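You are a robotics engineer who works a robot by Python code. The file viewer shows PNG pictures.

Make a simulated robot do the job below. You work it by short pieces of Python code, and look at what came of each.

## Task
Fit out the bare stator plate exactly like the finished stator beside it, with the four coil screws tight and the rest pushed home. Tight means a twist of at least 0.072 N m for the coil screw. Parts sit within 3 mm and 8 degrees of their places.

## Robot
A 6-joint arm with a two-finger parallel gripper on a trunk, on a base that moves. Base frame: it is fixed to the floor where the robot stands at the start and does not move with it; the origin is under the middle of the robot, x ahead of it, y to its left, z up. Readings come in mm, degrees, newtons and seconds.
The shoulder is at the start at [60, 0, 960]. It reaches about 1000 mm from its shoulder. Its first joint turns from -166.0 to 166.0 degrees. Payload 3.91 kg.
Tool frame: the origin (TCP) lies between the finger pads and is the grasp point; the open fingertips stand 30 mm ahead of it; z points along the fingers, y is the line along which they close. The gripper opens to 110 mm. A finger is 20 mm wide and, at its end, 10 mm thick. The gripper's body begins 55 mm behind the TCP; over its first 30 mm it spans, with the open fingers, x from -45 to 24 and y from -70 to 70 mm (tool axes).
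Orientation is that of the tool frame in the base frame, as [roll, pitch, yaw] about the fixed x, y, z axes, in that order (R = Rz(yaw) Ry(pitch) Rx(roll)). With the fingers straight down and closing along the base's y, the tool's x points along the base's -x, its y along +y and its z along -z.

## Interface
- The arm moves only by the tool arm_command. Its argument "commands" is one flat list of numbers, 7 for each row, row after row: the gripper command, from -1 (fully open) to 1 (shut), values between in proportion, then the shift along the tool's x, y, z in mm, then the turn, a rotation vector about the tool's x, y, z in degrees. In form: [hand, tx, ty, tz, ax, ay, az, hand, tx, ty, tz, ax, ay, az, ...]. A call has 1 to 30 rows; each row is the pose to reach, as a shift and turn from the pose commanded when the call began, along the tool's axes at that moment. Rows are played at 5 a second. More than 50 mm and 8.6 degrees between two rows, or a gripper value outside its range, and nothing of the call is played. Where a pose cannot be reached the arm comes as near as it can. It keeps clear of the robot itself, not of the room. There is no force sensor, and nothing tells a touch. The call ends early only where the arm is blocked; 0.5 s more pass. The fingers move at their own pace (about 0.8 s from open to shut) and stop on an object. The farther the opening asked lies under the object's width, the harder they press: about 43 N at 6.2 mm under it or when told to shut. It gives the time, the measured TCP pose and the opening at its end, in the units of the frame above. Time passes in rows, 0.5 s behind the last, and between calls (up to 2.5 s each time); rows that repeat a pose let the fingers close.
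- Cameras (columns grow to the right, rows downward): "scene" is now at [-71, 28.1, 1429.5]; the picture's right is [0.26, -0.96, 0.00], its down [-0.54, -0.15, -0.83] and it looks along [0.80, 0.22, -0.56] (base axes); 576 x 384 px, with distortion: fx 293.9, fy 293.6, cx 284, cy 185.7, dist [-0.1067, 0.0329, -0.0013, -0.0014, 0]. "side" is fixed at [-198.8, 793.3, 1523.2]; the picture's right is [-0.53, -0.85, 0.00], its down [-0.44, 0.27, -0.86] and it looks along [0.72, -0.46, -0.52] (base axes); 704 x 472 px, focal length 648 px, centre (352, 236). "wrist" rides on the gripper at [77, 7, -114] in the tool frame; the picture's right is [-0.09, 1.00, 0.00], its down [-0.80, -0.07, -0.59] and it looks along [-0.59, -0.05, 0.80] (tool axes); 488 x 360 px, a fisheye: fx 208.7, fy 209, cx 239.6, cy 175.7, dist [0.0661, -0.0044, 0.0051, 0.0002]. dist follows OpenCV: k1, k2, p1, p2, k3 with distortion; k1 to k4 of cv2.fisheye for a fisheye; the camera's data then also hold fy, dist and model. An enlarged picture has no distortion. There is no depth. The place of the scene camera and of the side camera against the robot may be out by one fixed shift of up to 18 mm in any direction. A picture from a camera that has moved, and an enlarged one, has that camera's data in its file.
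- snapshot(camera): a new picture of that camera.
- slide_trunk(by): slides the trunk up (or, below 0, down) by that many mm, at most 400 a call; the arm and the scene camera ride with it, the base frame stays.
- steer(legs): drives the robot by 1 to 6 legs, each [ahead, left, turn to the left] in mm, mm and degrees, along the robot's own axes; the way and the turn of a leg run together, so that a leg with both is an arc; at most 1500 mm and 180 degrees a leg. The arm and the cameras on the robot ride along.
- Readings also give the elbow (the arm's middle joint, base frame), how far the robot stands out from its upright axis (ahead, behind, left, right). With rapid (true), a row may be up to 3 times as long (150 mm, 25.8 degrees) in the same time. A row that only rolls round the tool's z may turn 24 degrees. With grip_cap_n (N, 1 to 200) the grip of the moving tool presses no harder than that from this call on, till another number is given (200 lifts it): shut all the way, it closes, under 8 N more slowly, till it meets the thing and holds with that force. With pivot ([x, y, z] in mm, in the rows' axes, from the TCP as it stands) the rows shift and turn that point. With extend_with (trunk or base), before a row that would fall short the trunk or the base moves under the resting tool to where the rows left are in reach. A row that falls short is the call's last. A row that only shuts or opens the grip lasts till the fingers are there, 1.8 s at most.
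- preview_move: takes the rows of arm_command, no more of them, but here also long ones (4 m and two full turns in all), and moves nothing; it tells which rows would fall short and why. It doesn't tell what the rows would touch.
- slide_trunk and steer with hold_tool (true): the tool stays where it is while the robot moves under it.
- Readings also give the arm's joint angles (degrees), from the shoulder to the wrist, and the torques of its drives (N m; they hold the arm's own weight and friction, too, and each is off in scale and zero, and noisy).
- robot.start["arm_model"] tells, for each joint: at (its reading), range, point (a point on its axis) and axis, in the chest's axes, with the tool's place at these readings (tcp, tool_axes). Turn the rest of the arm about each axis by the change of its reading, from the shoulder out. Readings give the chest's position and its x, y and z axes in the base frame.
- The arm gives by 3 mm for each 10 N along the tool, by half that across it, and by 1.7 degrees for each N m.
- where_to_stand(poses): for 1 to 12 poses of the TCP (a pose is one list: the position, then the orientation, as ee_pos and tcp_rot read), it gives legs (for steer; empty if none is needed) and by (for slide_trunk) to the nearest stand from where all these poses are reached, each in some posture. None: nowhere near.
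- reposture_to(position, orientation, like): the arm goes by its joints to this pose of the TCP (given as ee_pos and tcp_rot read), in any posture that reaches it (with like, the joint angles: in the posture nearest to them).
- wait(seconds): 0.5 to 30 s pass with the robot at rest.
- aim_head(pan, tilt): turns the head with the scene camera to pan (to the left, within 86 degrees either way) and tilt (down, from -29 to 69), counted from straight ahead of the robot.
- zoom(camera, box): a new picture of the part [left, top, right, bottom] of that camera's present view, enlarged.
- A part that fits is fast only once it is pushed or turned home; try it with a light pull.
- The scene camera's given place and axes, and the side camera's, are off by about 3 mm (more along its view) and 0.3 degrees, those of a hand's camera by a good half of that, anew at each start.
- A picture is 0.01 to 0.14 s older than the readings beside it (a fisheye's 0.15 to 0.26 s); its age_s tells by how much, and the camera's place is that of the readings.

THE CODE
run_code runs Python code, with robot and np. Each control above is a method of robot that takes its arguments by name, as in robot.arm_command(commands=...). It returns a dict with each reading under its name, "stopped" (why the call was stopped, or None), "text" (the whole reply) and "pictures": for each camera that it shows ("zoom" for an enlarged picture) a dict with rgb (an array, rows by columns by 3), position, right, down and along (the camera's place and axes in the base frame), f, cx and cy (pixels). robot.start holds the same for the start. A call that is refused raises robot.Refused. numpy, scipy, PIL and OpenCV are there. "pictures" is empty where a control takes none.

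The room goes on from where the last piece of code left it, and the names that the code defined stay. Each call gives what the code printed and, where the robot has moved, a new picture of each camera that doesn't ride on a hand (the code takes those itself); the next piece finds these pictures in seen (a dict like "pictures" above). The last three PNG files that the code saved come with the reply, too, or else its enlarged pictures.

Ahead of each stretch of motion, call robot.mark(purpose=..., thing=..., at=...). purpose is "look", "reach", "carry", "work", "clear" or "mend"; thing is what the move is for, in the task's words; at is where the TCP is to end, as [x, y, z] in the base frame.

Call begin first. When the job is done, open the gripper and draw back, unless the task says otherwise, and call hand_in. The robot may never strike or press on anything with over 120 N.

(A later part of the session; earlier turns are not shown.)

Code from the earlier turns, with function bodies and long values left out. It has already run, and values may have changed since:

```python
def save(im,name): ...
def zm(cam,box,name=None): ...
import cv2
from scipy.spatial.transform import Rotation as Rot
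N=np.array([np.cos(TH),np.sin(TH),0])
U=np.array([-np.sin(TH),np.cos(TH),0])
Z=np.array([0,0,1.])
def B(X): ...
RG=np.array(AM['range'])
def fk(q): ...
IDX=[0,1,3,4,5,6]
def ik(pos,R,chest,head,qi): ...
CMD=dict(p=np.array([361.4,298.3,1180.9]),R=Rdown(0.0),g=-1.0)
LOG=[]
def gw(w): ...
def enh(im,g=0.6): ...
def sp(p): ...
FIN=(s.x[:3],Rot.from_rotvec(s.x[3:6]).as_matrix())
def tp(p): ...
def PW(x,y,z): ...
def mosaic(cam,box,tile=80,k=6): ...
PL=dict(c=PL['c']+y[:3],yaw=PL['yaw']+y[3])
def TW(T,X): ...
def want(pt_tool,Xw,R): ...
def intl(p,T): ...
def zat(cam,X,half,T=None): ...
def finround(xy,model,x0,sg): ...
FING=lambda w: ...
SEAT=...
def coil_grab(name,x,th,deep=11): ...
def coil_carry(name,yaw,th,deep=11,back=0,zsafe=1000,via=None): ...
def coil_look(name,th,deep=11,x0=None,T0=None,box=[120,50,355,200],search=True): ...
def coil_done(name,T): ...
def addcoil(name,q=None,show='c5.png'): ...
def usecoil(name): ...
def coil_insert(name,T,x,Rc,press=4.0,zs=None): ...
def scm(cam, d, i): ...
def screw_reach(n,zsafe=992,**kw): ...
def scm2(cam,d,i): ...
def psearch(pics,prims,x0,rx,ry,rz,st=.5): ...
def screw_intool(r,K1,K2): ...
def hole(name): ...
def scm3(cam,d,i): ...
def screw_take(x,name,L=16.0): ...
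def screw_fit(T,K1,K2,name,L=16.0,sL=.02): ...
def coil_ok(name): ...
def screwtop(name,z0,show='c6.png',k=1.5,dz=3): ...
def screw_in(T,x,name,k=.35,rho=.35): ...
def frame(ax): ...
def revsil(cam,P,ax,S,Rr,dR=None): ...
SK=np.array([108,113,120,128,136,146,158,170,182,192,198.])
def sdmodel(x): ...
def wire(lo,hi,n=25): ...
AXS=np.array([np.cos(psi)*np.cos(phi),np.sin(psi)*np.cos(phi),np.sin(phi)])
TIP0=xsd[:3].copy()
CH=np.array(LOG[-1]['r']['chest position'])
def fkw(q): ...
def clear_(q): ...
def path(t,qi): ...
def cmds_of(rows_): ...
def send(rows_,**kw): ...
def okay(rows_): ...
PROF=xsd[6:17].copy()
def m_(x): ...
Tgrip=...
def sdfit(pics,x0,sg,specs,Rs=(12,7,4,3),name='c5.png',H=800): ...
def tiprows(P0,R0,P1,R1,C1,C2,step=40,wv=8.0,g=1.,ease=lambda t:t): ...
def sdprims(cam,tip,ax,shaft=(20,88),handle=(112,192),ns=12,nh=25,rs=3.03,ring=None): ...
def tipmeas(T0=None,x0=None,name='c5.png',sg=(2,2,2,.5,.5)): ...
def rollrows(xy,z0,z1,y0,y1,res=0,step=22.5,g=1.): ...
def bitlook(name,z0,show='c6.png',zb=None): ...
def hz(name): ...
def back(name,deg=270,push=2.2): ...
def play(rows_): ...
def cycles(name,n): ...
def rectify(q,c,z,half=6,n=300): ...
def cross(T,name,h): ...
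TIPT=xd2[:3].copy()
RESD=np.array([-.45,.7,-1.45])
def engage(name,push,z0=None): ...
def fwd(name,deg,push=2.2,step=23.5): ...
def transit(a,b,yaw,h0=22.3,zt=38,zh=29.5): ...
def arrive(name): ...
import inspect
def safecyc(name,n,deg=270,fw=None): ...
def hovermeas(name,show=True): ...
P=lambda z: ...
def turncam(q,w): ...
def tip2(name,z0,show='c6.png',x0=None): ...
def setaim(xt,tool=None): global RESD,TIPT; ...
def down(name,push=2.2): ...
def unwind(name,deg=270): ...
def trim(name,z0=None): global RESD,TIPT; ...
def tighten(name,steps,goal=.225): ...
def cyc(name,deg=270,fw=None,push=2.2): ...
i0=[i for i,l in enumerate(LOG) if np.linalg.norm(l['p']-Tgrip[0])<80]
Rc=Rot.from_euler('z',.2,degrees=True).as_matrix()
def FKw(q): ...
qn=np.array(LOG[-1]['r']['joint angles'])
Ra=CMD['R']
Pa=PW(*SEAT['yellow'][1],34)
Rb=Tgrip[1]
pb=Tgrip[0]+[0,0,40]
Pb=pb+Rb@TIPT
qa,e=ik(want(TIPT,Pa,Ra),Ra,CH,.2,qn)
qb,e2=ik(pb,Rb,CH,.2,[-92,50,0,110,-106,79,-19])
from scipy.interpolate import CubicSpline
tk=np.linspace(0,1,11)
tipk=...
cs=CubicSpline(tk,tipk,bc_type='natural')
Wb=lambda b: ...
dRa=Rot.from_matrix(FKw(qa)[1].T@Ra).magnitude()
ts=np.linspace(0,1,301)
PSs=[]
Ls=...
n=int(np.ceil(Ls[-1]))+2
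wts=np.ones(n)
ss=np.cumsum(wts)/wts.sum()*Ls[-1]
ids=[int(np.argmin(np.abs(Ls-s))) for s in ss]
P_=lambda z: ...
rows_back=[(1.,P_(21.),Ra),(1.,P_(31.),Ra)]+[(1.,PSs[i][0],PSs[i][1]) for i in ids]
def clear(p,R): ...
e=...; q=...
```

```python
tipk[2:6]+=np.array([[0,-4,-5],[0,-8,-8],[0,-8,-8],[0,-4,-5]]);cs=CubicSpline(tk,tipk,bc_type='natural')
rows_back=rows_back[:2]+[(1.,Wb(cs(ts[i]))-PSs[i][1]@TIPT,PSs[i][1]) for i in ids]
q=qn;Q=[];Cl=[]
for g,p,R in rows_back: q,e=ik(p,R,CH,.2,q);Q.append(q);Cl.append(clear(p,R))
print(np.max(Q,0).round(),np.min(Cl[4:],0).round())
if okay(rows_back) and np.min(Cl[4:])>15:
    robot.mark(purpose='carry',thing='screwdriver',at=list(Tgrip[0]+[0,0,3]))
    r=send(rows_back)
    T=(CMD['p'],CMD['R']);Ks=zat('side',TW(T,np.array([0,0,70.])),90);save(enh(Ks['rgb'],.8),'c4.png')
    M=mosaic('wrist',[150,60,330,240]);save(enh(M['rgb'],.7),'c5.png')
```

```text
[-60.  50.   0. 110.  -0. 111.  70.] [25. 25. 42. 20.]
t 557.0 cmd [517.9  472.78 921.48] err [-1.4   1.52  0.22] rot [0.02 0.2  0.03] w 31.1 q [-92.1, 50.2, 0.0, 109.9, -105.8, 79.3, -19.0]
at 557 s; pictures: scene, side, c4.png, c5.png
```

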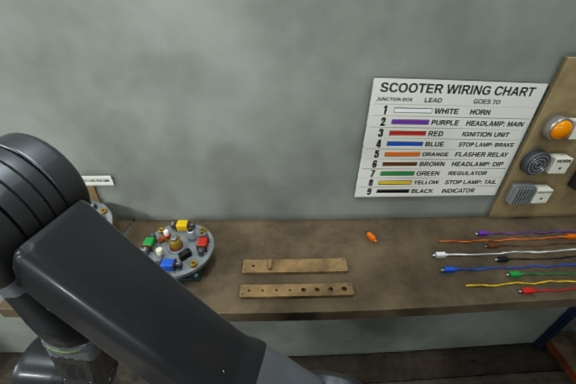

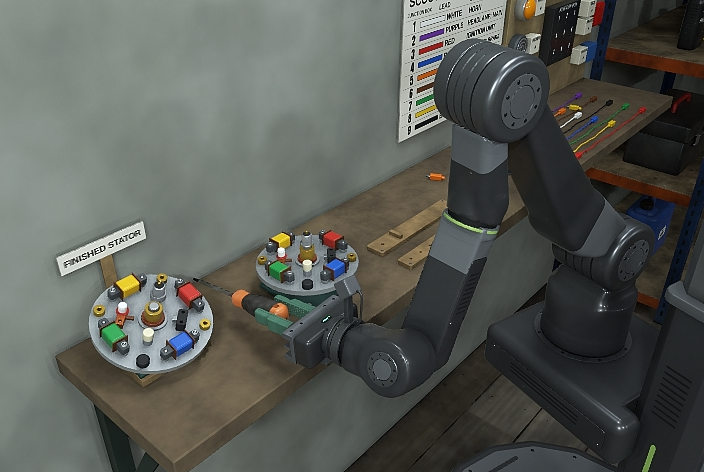

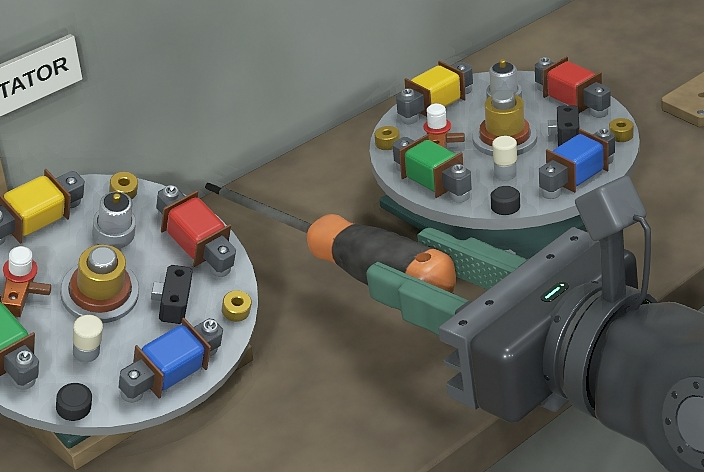

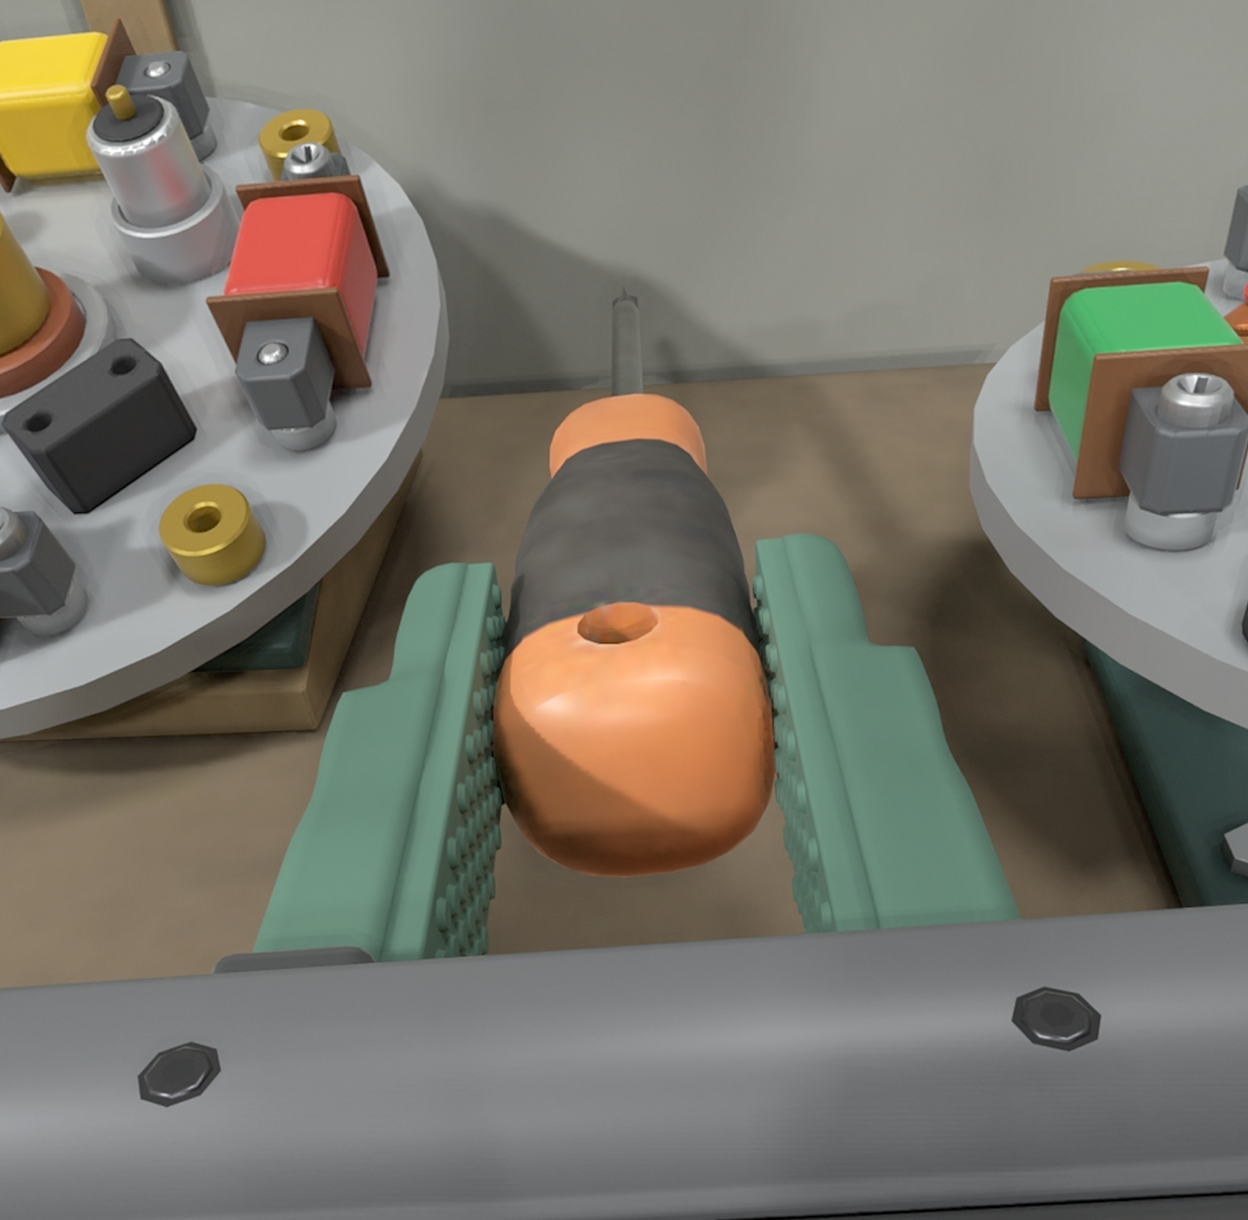

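```python
T=(CMD['p']+LOG[-1]['e'],CMD['R'])
Kw=zm('wrist',[205,85,275,195]);Ks=zat('side',TW(T,np.array([0,0,100.])),60)
x=sdfit([tp(Kw),intl(sp(Ks),T)],[-3.8,-.5,199.6,.1,-.2],(3,1,.5,1,.5),[dict(shaft=(18,60),handle=(112,185)),dict(shaft=(20,85),handle=(108,160),ns=16)],name='c5.png',H=700)
ax=np.array([np.tan(np.radians(x[3])),np.tan(np.radians(x[4])),1]);ax/=np.linalg.norm(ax)
for s in (0,15,100,112,140,160,180,200):
    now=Tgrip[0]+Tgrip[1]@(x[:3]-ax*s);was=TIP0-AXS*s;print(s,'at Tgrip z',now[2].round(1),'was',was[2].round(1),'r',np.interp(s,SK,PROF).round(1),'dxy',(now-was)[:2].round(1))
```

```text
driver [ -5.75  -0.74 201.27  -0.24  -0.09] med 0.36 133 [0.06 0.03 0.15 0.03 0.02]
0 at Tgrip z 859.5 was 864.7 r 14.1 dxy [2.2 0.6]
15 at Tgrip z 860.8 was 865.7 r 14.1 dxy [2.2 0.6]
100 at Tgrip z 868.0 was 870.8 r 14.1 dxy [2.4 0.5]
112 at Tgrip z 869.0 was 871.5 r 13.6 dxy [2.4 0.5]
140 at Tgrip z 871.4 was 873.2 r 15.2 dxy [2.5 0.5]
160 at Tgrip z 873.1 was 874.4 r 16.8 dxy [2.5 0.5]
180 at Tgrip z 874.8 was 875.6 r 16.7 dxy [2.6 0.4]
200 at Tgrip z 876.5 was 876.9 r 14.0 dxy [2.6 0.4]
at 557 s; pictures: c5.png
```

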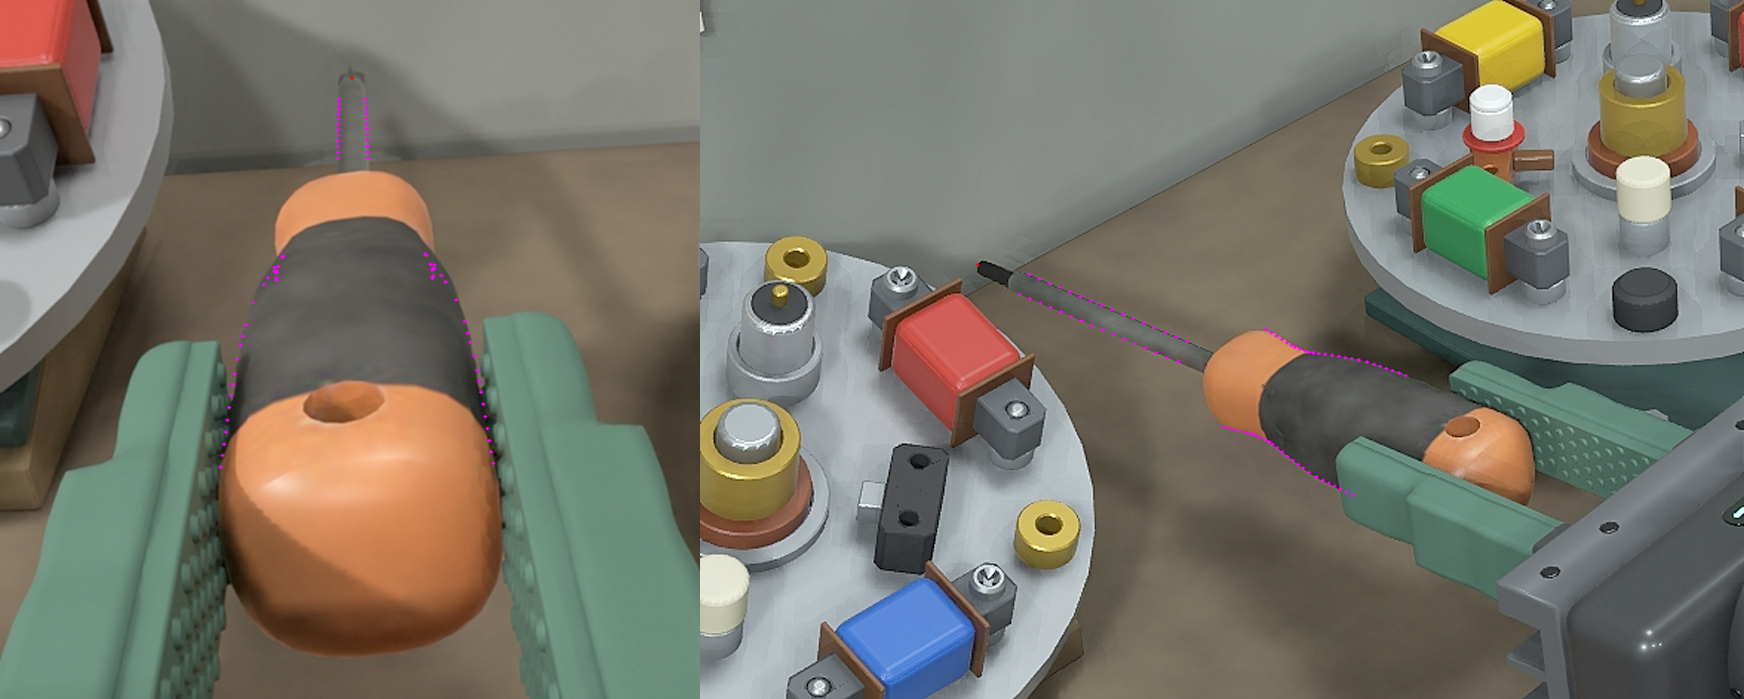

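```python
Rd=Tgrip[1]@Rot.from_rotvec(np.radians([0,.7,0])).as_matrix();print('pitch',np.degrees(np.arcsin(Rd[2,2])),np.degrees(np.arcsin(Tgrip[1][2,2])))
hd=np.r_[AXS[:2]/np.linalg.norm(AXS[:2]),0];pd=Tgrip[0]+[0,0,1.5]-hd*1.5
rows_=[(1.,pd+[0,0,z],Rd) for z in (26,13,5,1.5,0)]
if okay(rows_) and Rd[2,2]>Tgrip[1][2,2]:
    r=send(rows_);print(r['joint torques'])
    T=(CMD['p'],CMD['R']);Ks=zat('side',TW(T,np.array([0,0,50.])),75);save(enh(Ks['rgb'],.8),'c4.png')
    M=mosaic('wrist',[170,70,310,210]);save(enh(M['rgb'],.7),'c5.png')
```

```text
pitch -3.920671384461589 -4.6206713844615885
t 558.4 cmd [516.5  472.25 882.98] err [-1.5   1.75 -0.58] rot [-0.01 -0.13 -0.16] w 31.1 q [-92.1, 56.0, 0.0, 109.2, -106.9, 81.6, -14.2] 
[-0.02, -19.49, -0.5, -1.58, -0.23, 1.07, 0.09]
at 558 s; pictures: scene, side, c4.png, c5.png
```

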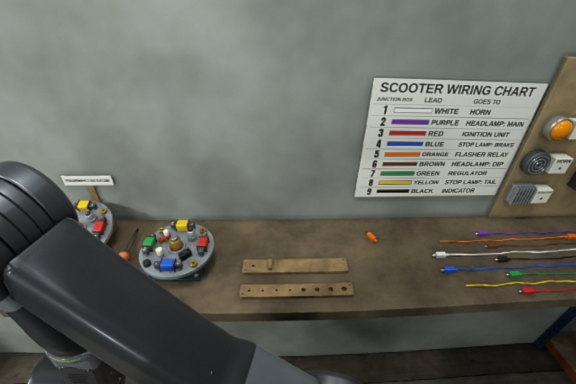

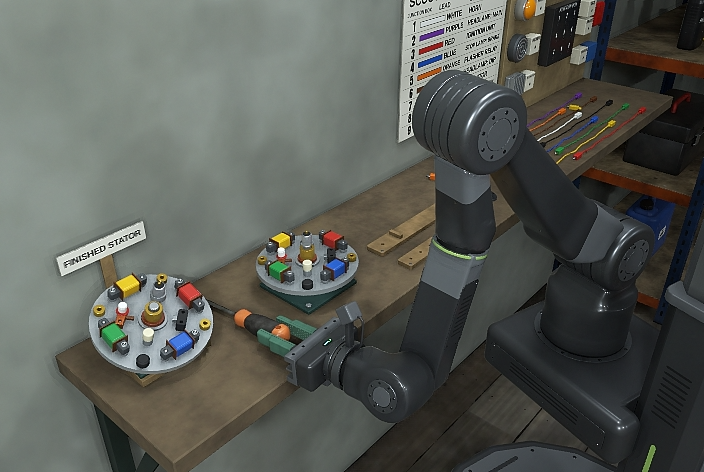

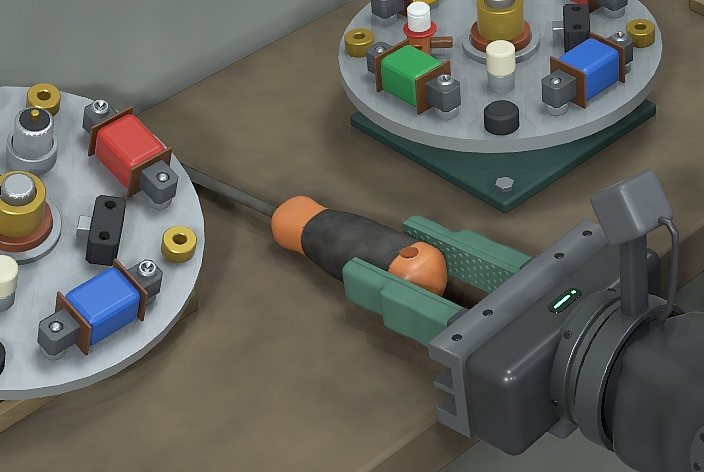

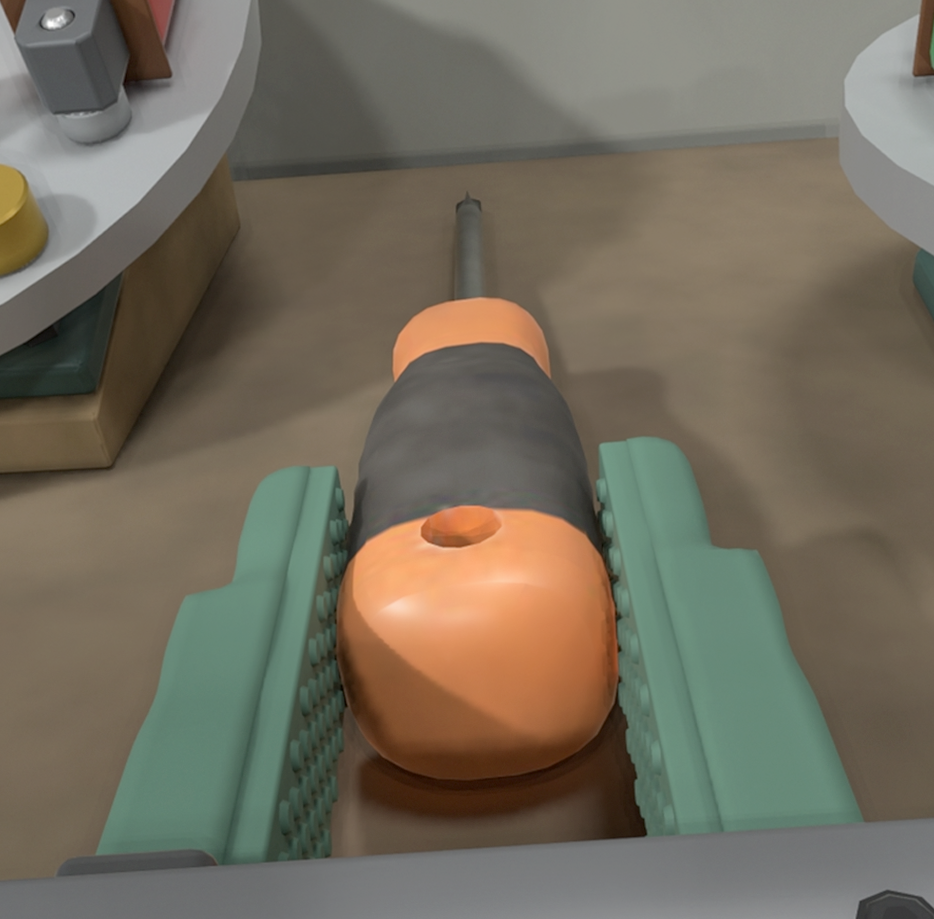

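```python
g=gw(47);print(g)
path=[(g,0,0),(g,0,0),(g,8,2),(g,25,8),(g,45,22),(gw(60),62,45),(gw(85),74,75),(-1.,82,105),(-1.,87,130),(-1.,90,146),(-1.,90,150)]
rows_=[(gg,pd-hd*b+[0,0,z],Rd) for gg,b,z in path]
if okay(rows_):
    robot.mark(purpose='clear',thing='screwdriver',at=list(rows_[-1][1]))
    r=send(rows_)
```

```text
0.14311759343664543
t 561.4 cmd [ 432.23  440.64 1032.98] err [-0.13  1.06 -0.08] rot [0.11 0.12 0.03] w 109.9 q [-106.2, 35.1, 0.0, 111.6, -91.6, 84.2, -33.1]
at 561 s; pictures: scene, side
```

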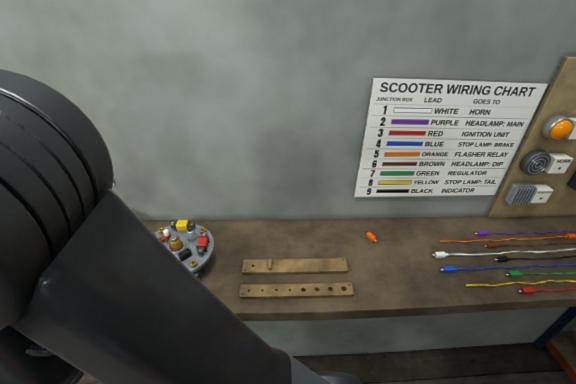

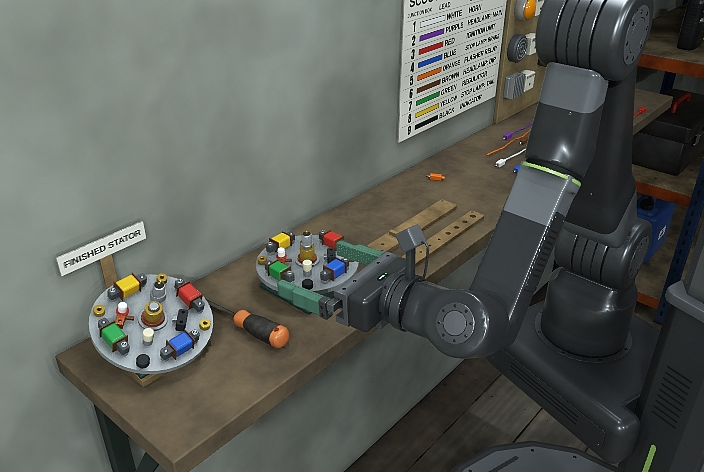

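```python
a=robot.start['pictures']['side']['rgb'];b=robot.snapshot(camera='side')['pictures']['side']['rgb']
save(np.vstack([cv2.resize(z[60:420,40:690],None,fx=2,fy=2,interpolation=cv2.INTER_CUBIC) for z in (a,b)]),'c3.png')
T=(CMD['p'],CMD['R'])
Kw=zat('wrist',PW(0,0,10),52,T);Kf=zat('wrist',FIN[0]+[0,0,10],52,T)
save(np.hstack([cv2.resize(enh(k['rgb'],.8),(900,900),interpolation=cv2.INTER_CUBIC) for k in (Kf,Kw)]),'c4.png')
Kb=zm('side',[250,222,366,310]);save(cv2.resize(enh(Kb['rgb'],.8),None,fx=1.6,fy=1.6,interpolation=cv2.INTER_CUBIC),'c5.png')
for n in SEAT:
    try: print(n,screwtop(n,22.25))
    except Exception as e: print(n,'err',e)
```

```text
yellow screw top [27.91 62.86 22.17] dy 0.04 med 1.45 40
yellow [27.91 62.86 22.17]
green screw top [-62.47  28.34  21.88] dy 0.57 med 0.84 33
green [-62.47  28.34  21.88]
blue screw top [-27.54 -62.59  21.94] dy -0.1 med 1.09 26
blue [-27.54 -62.59  21.94]
red screw top [ 62.55 -27.95  22.2 ] dy 0.25 med 0.44 41
red [ 62.55 -27.95  22.2 ]
at 561 s; pictures: c4.png, c5.png, c6.png
```

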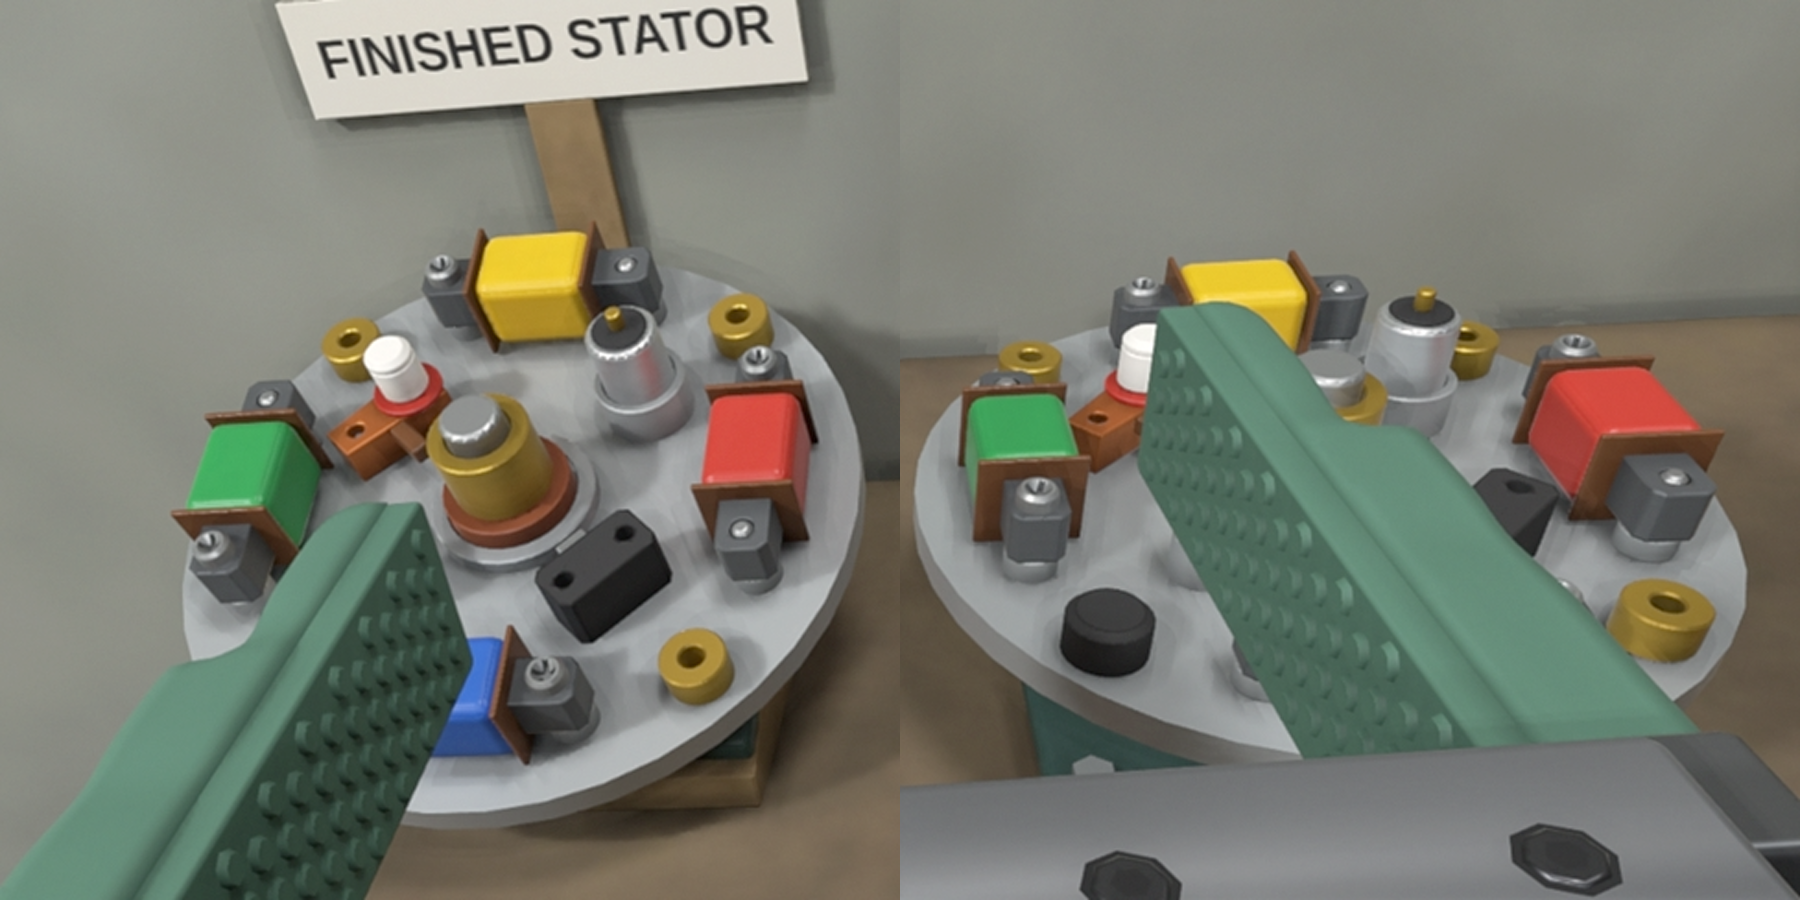

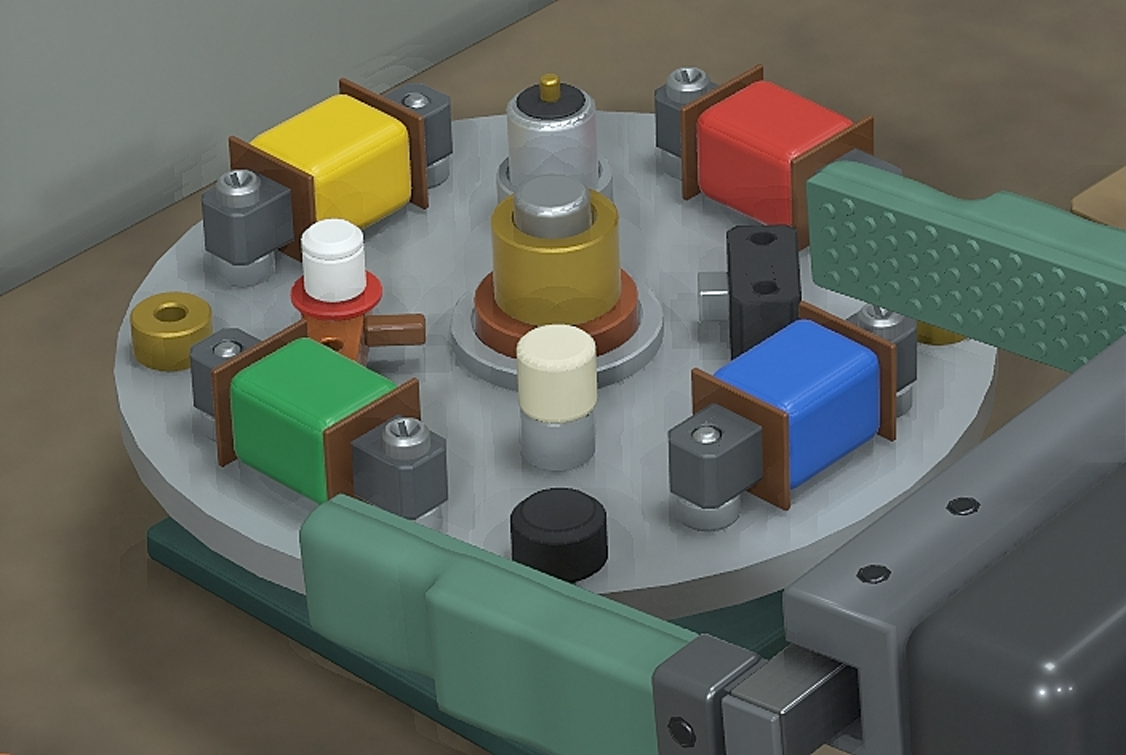

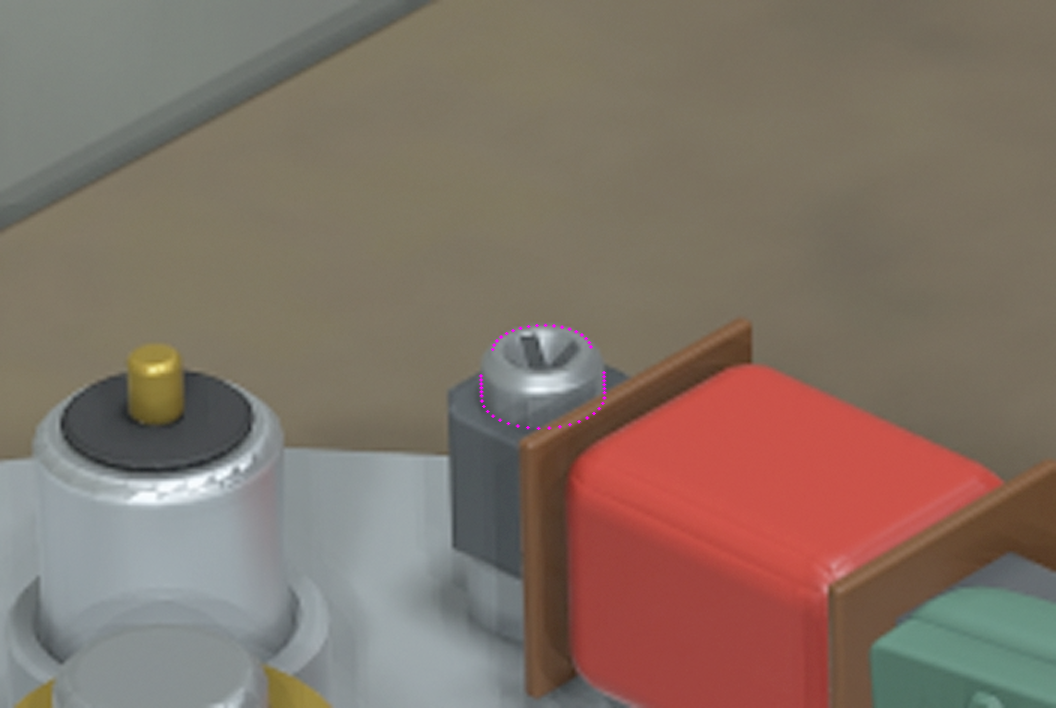

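View /workdir/runs/start0/c3.png

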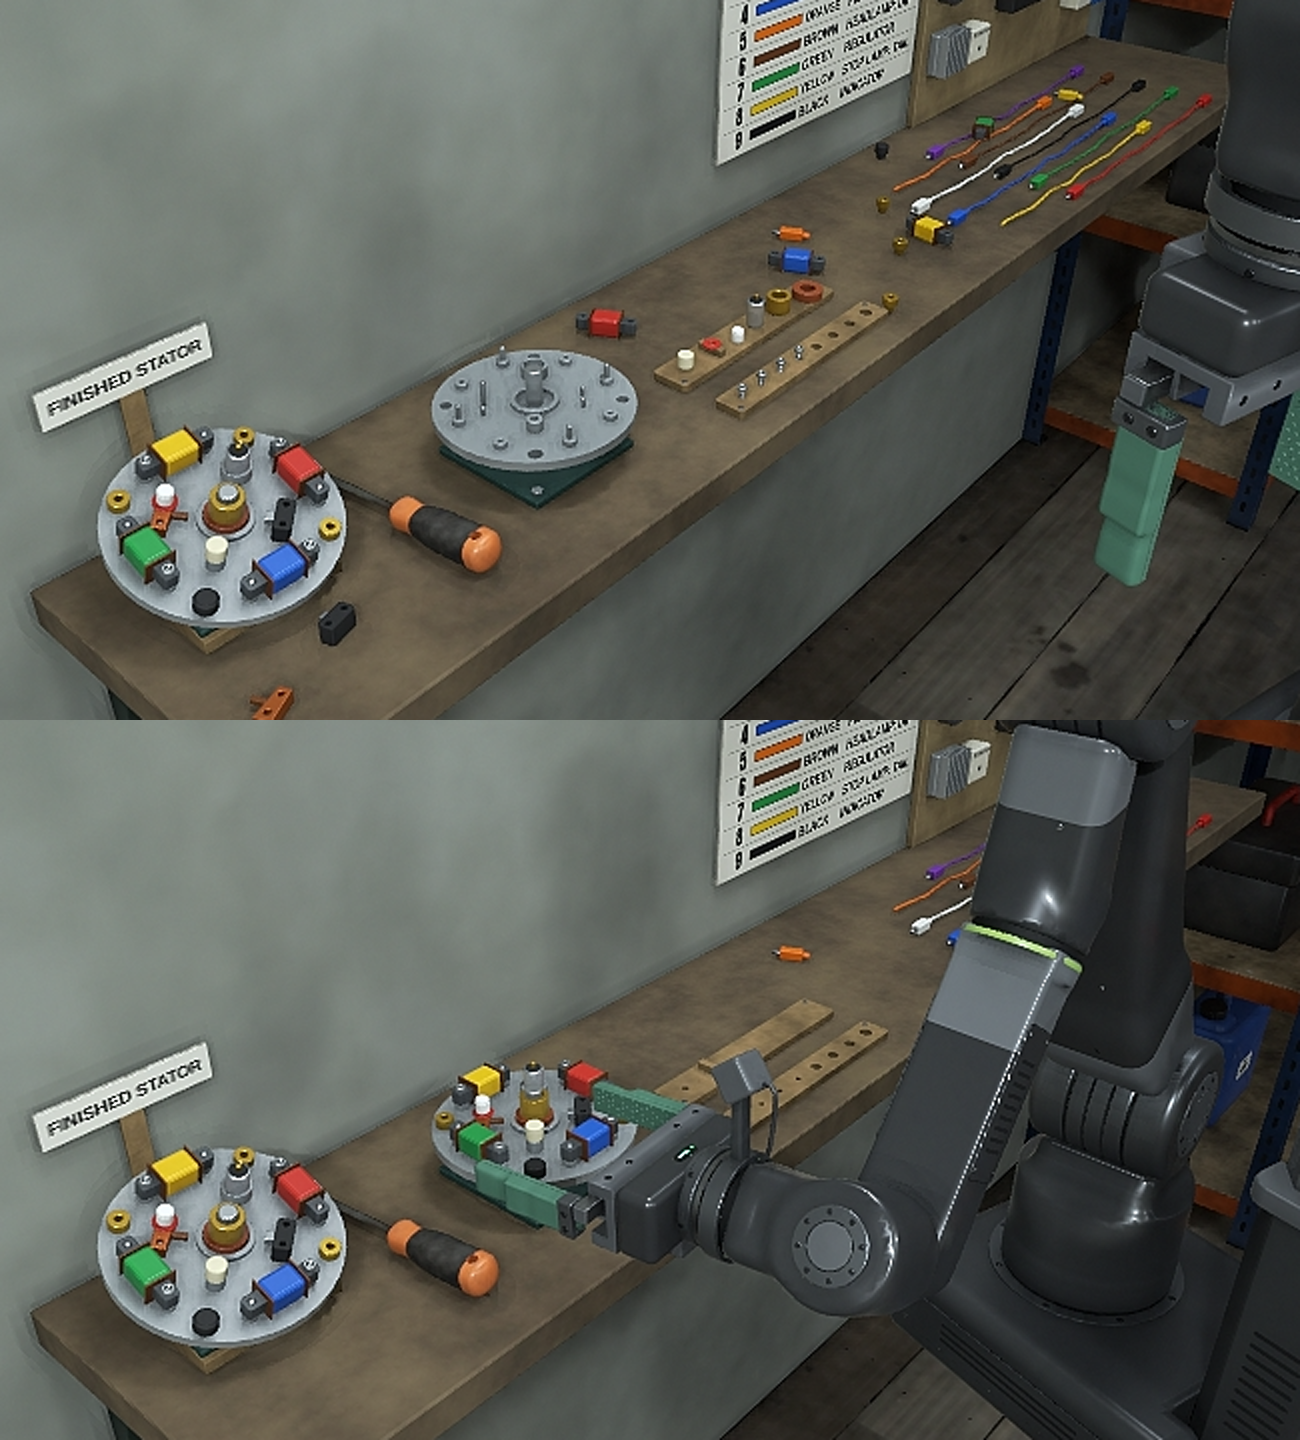

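Request:
hand_in()

```text
Handed in.
```

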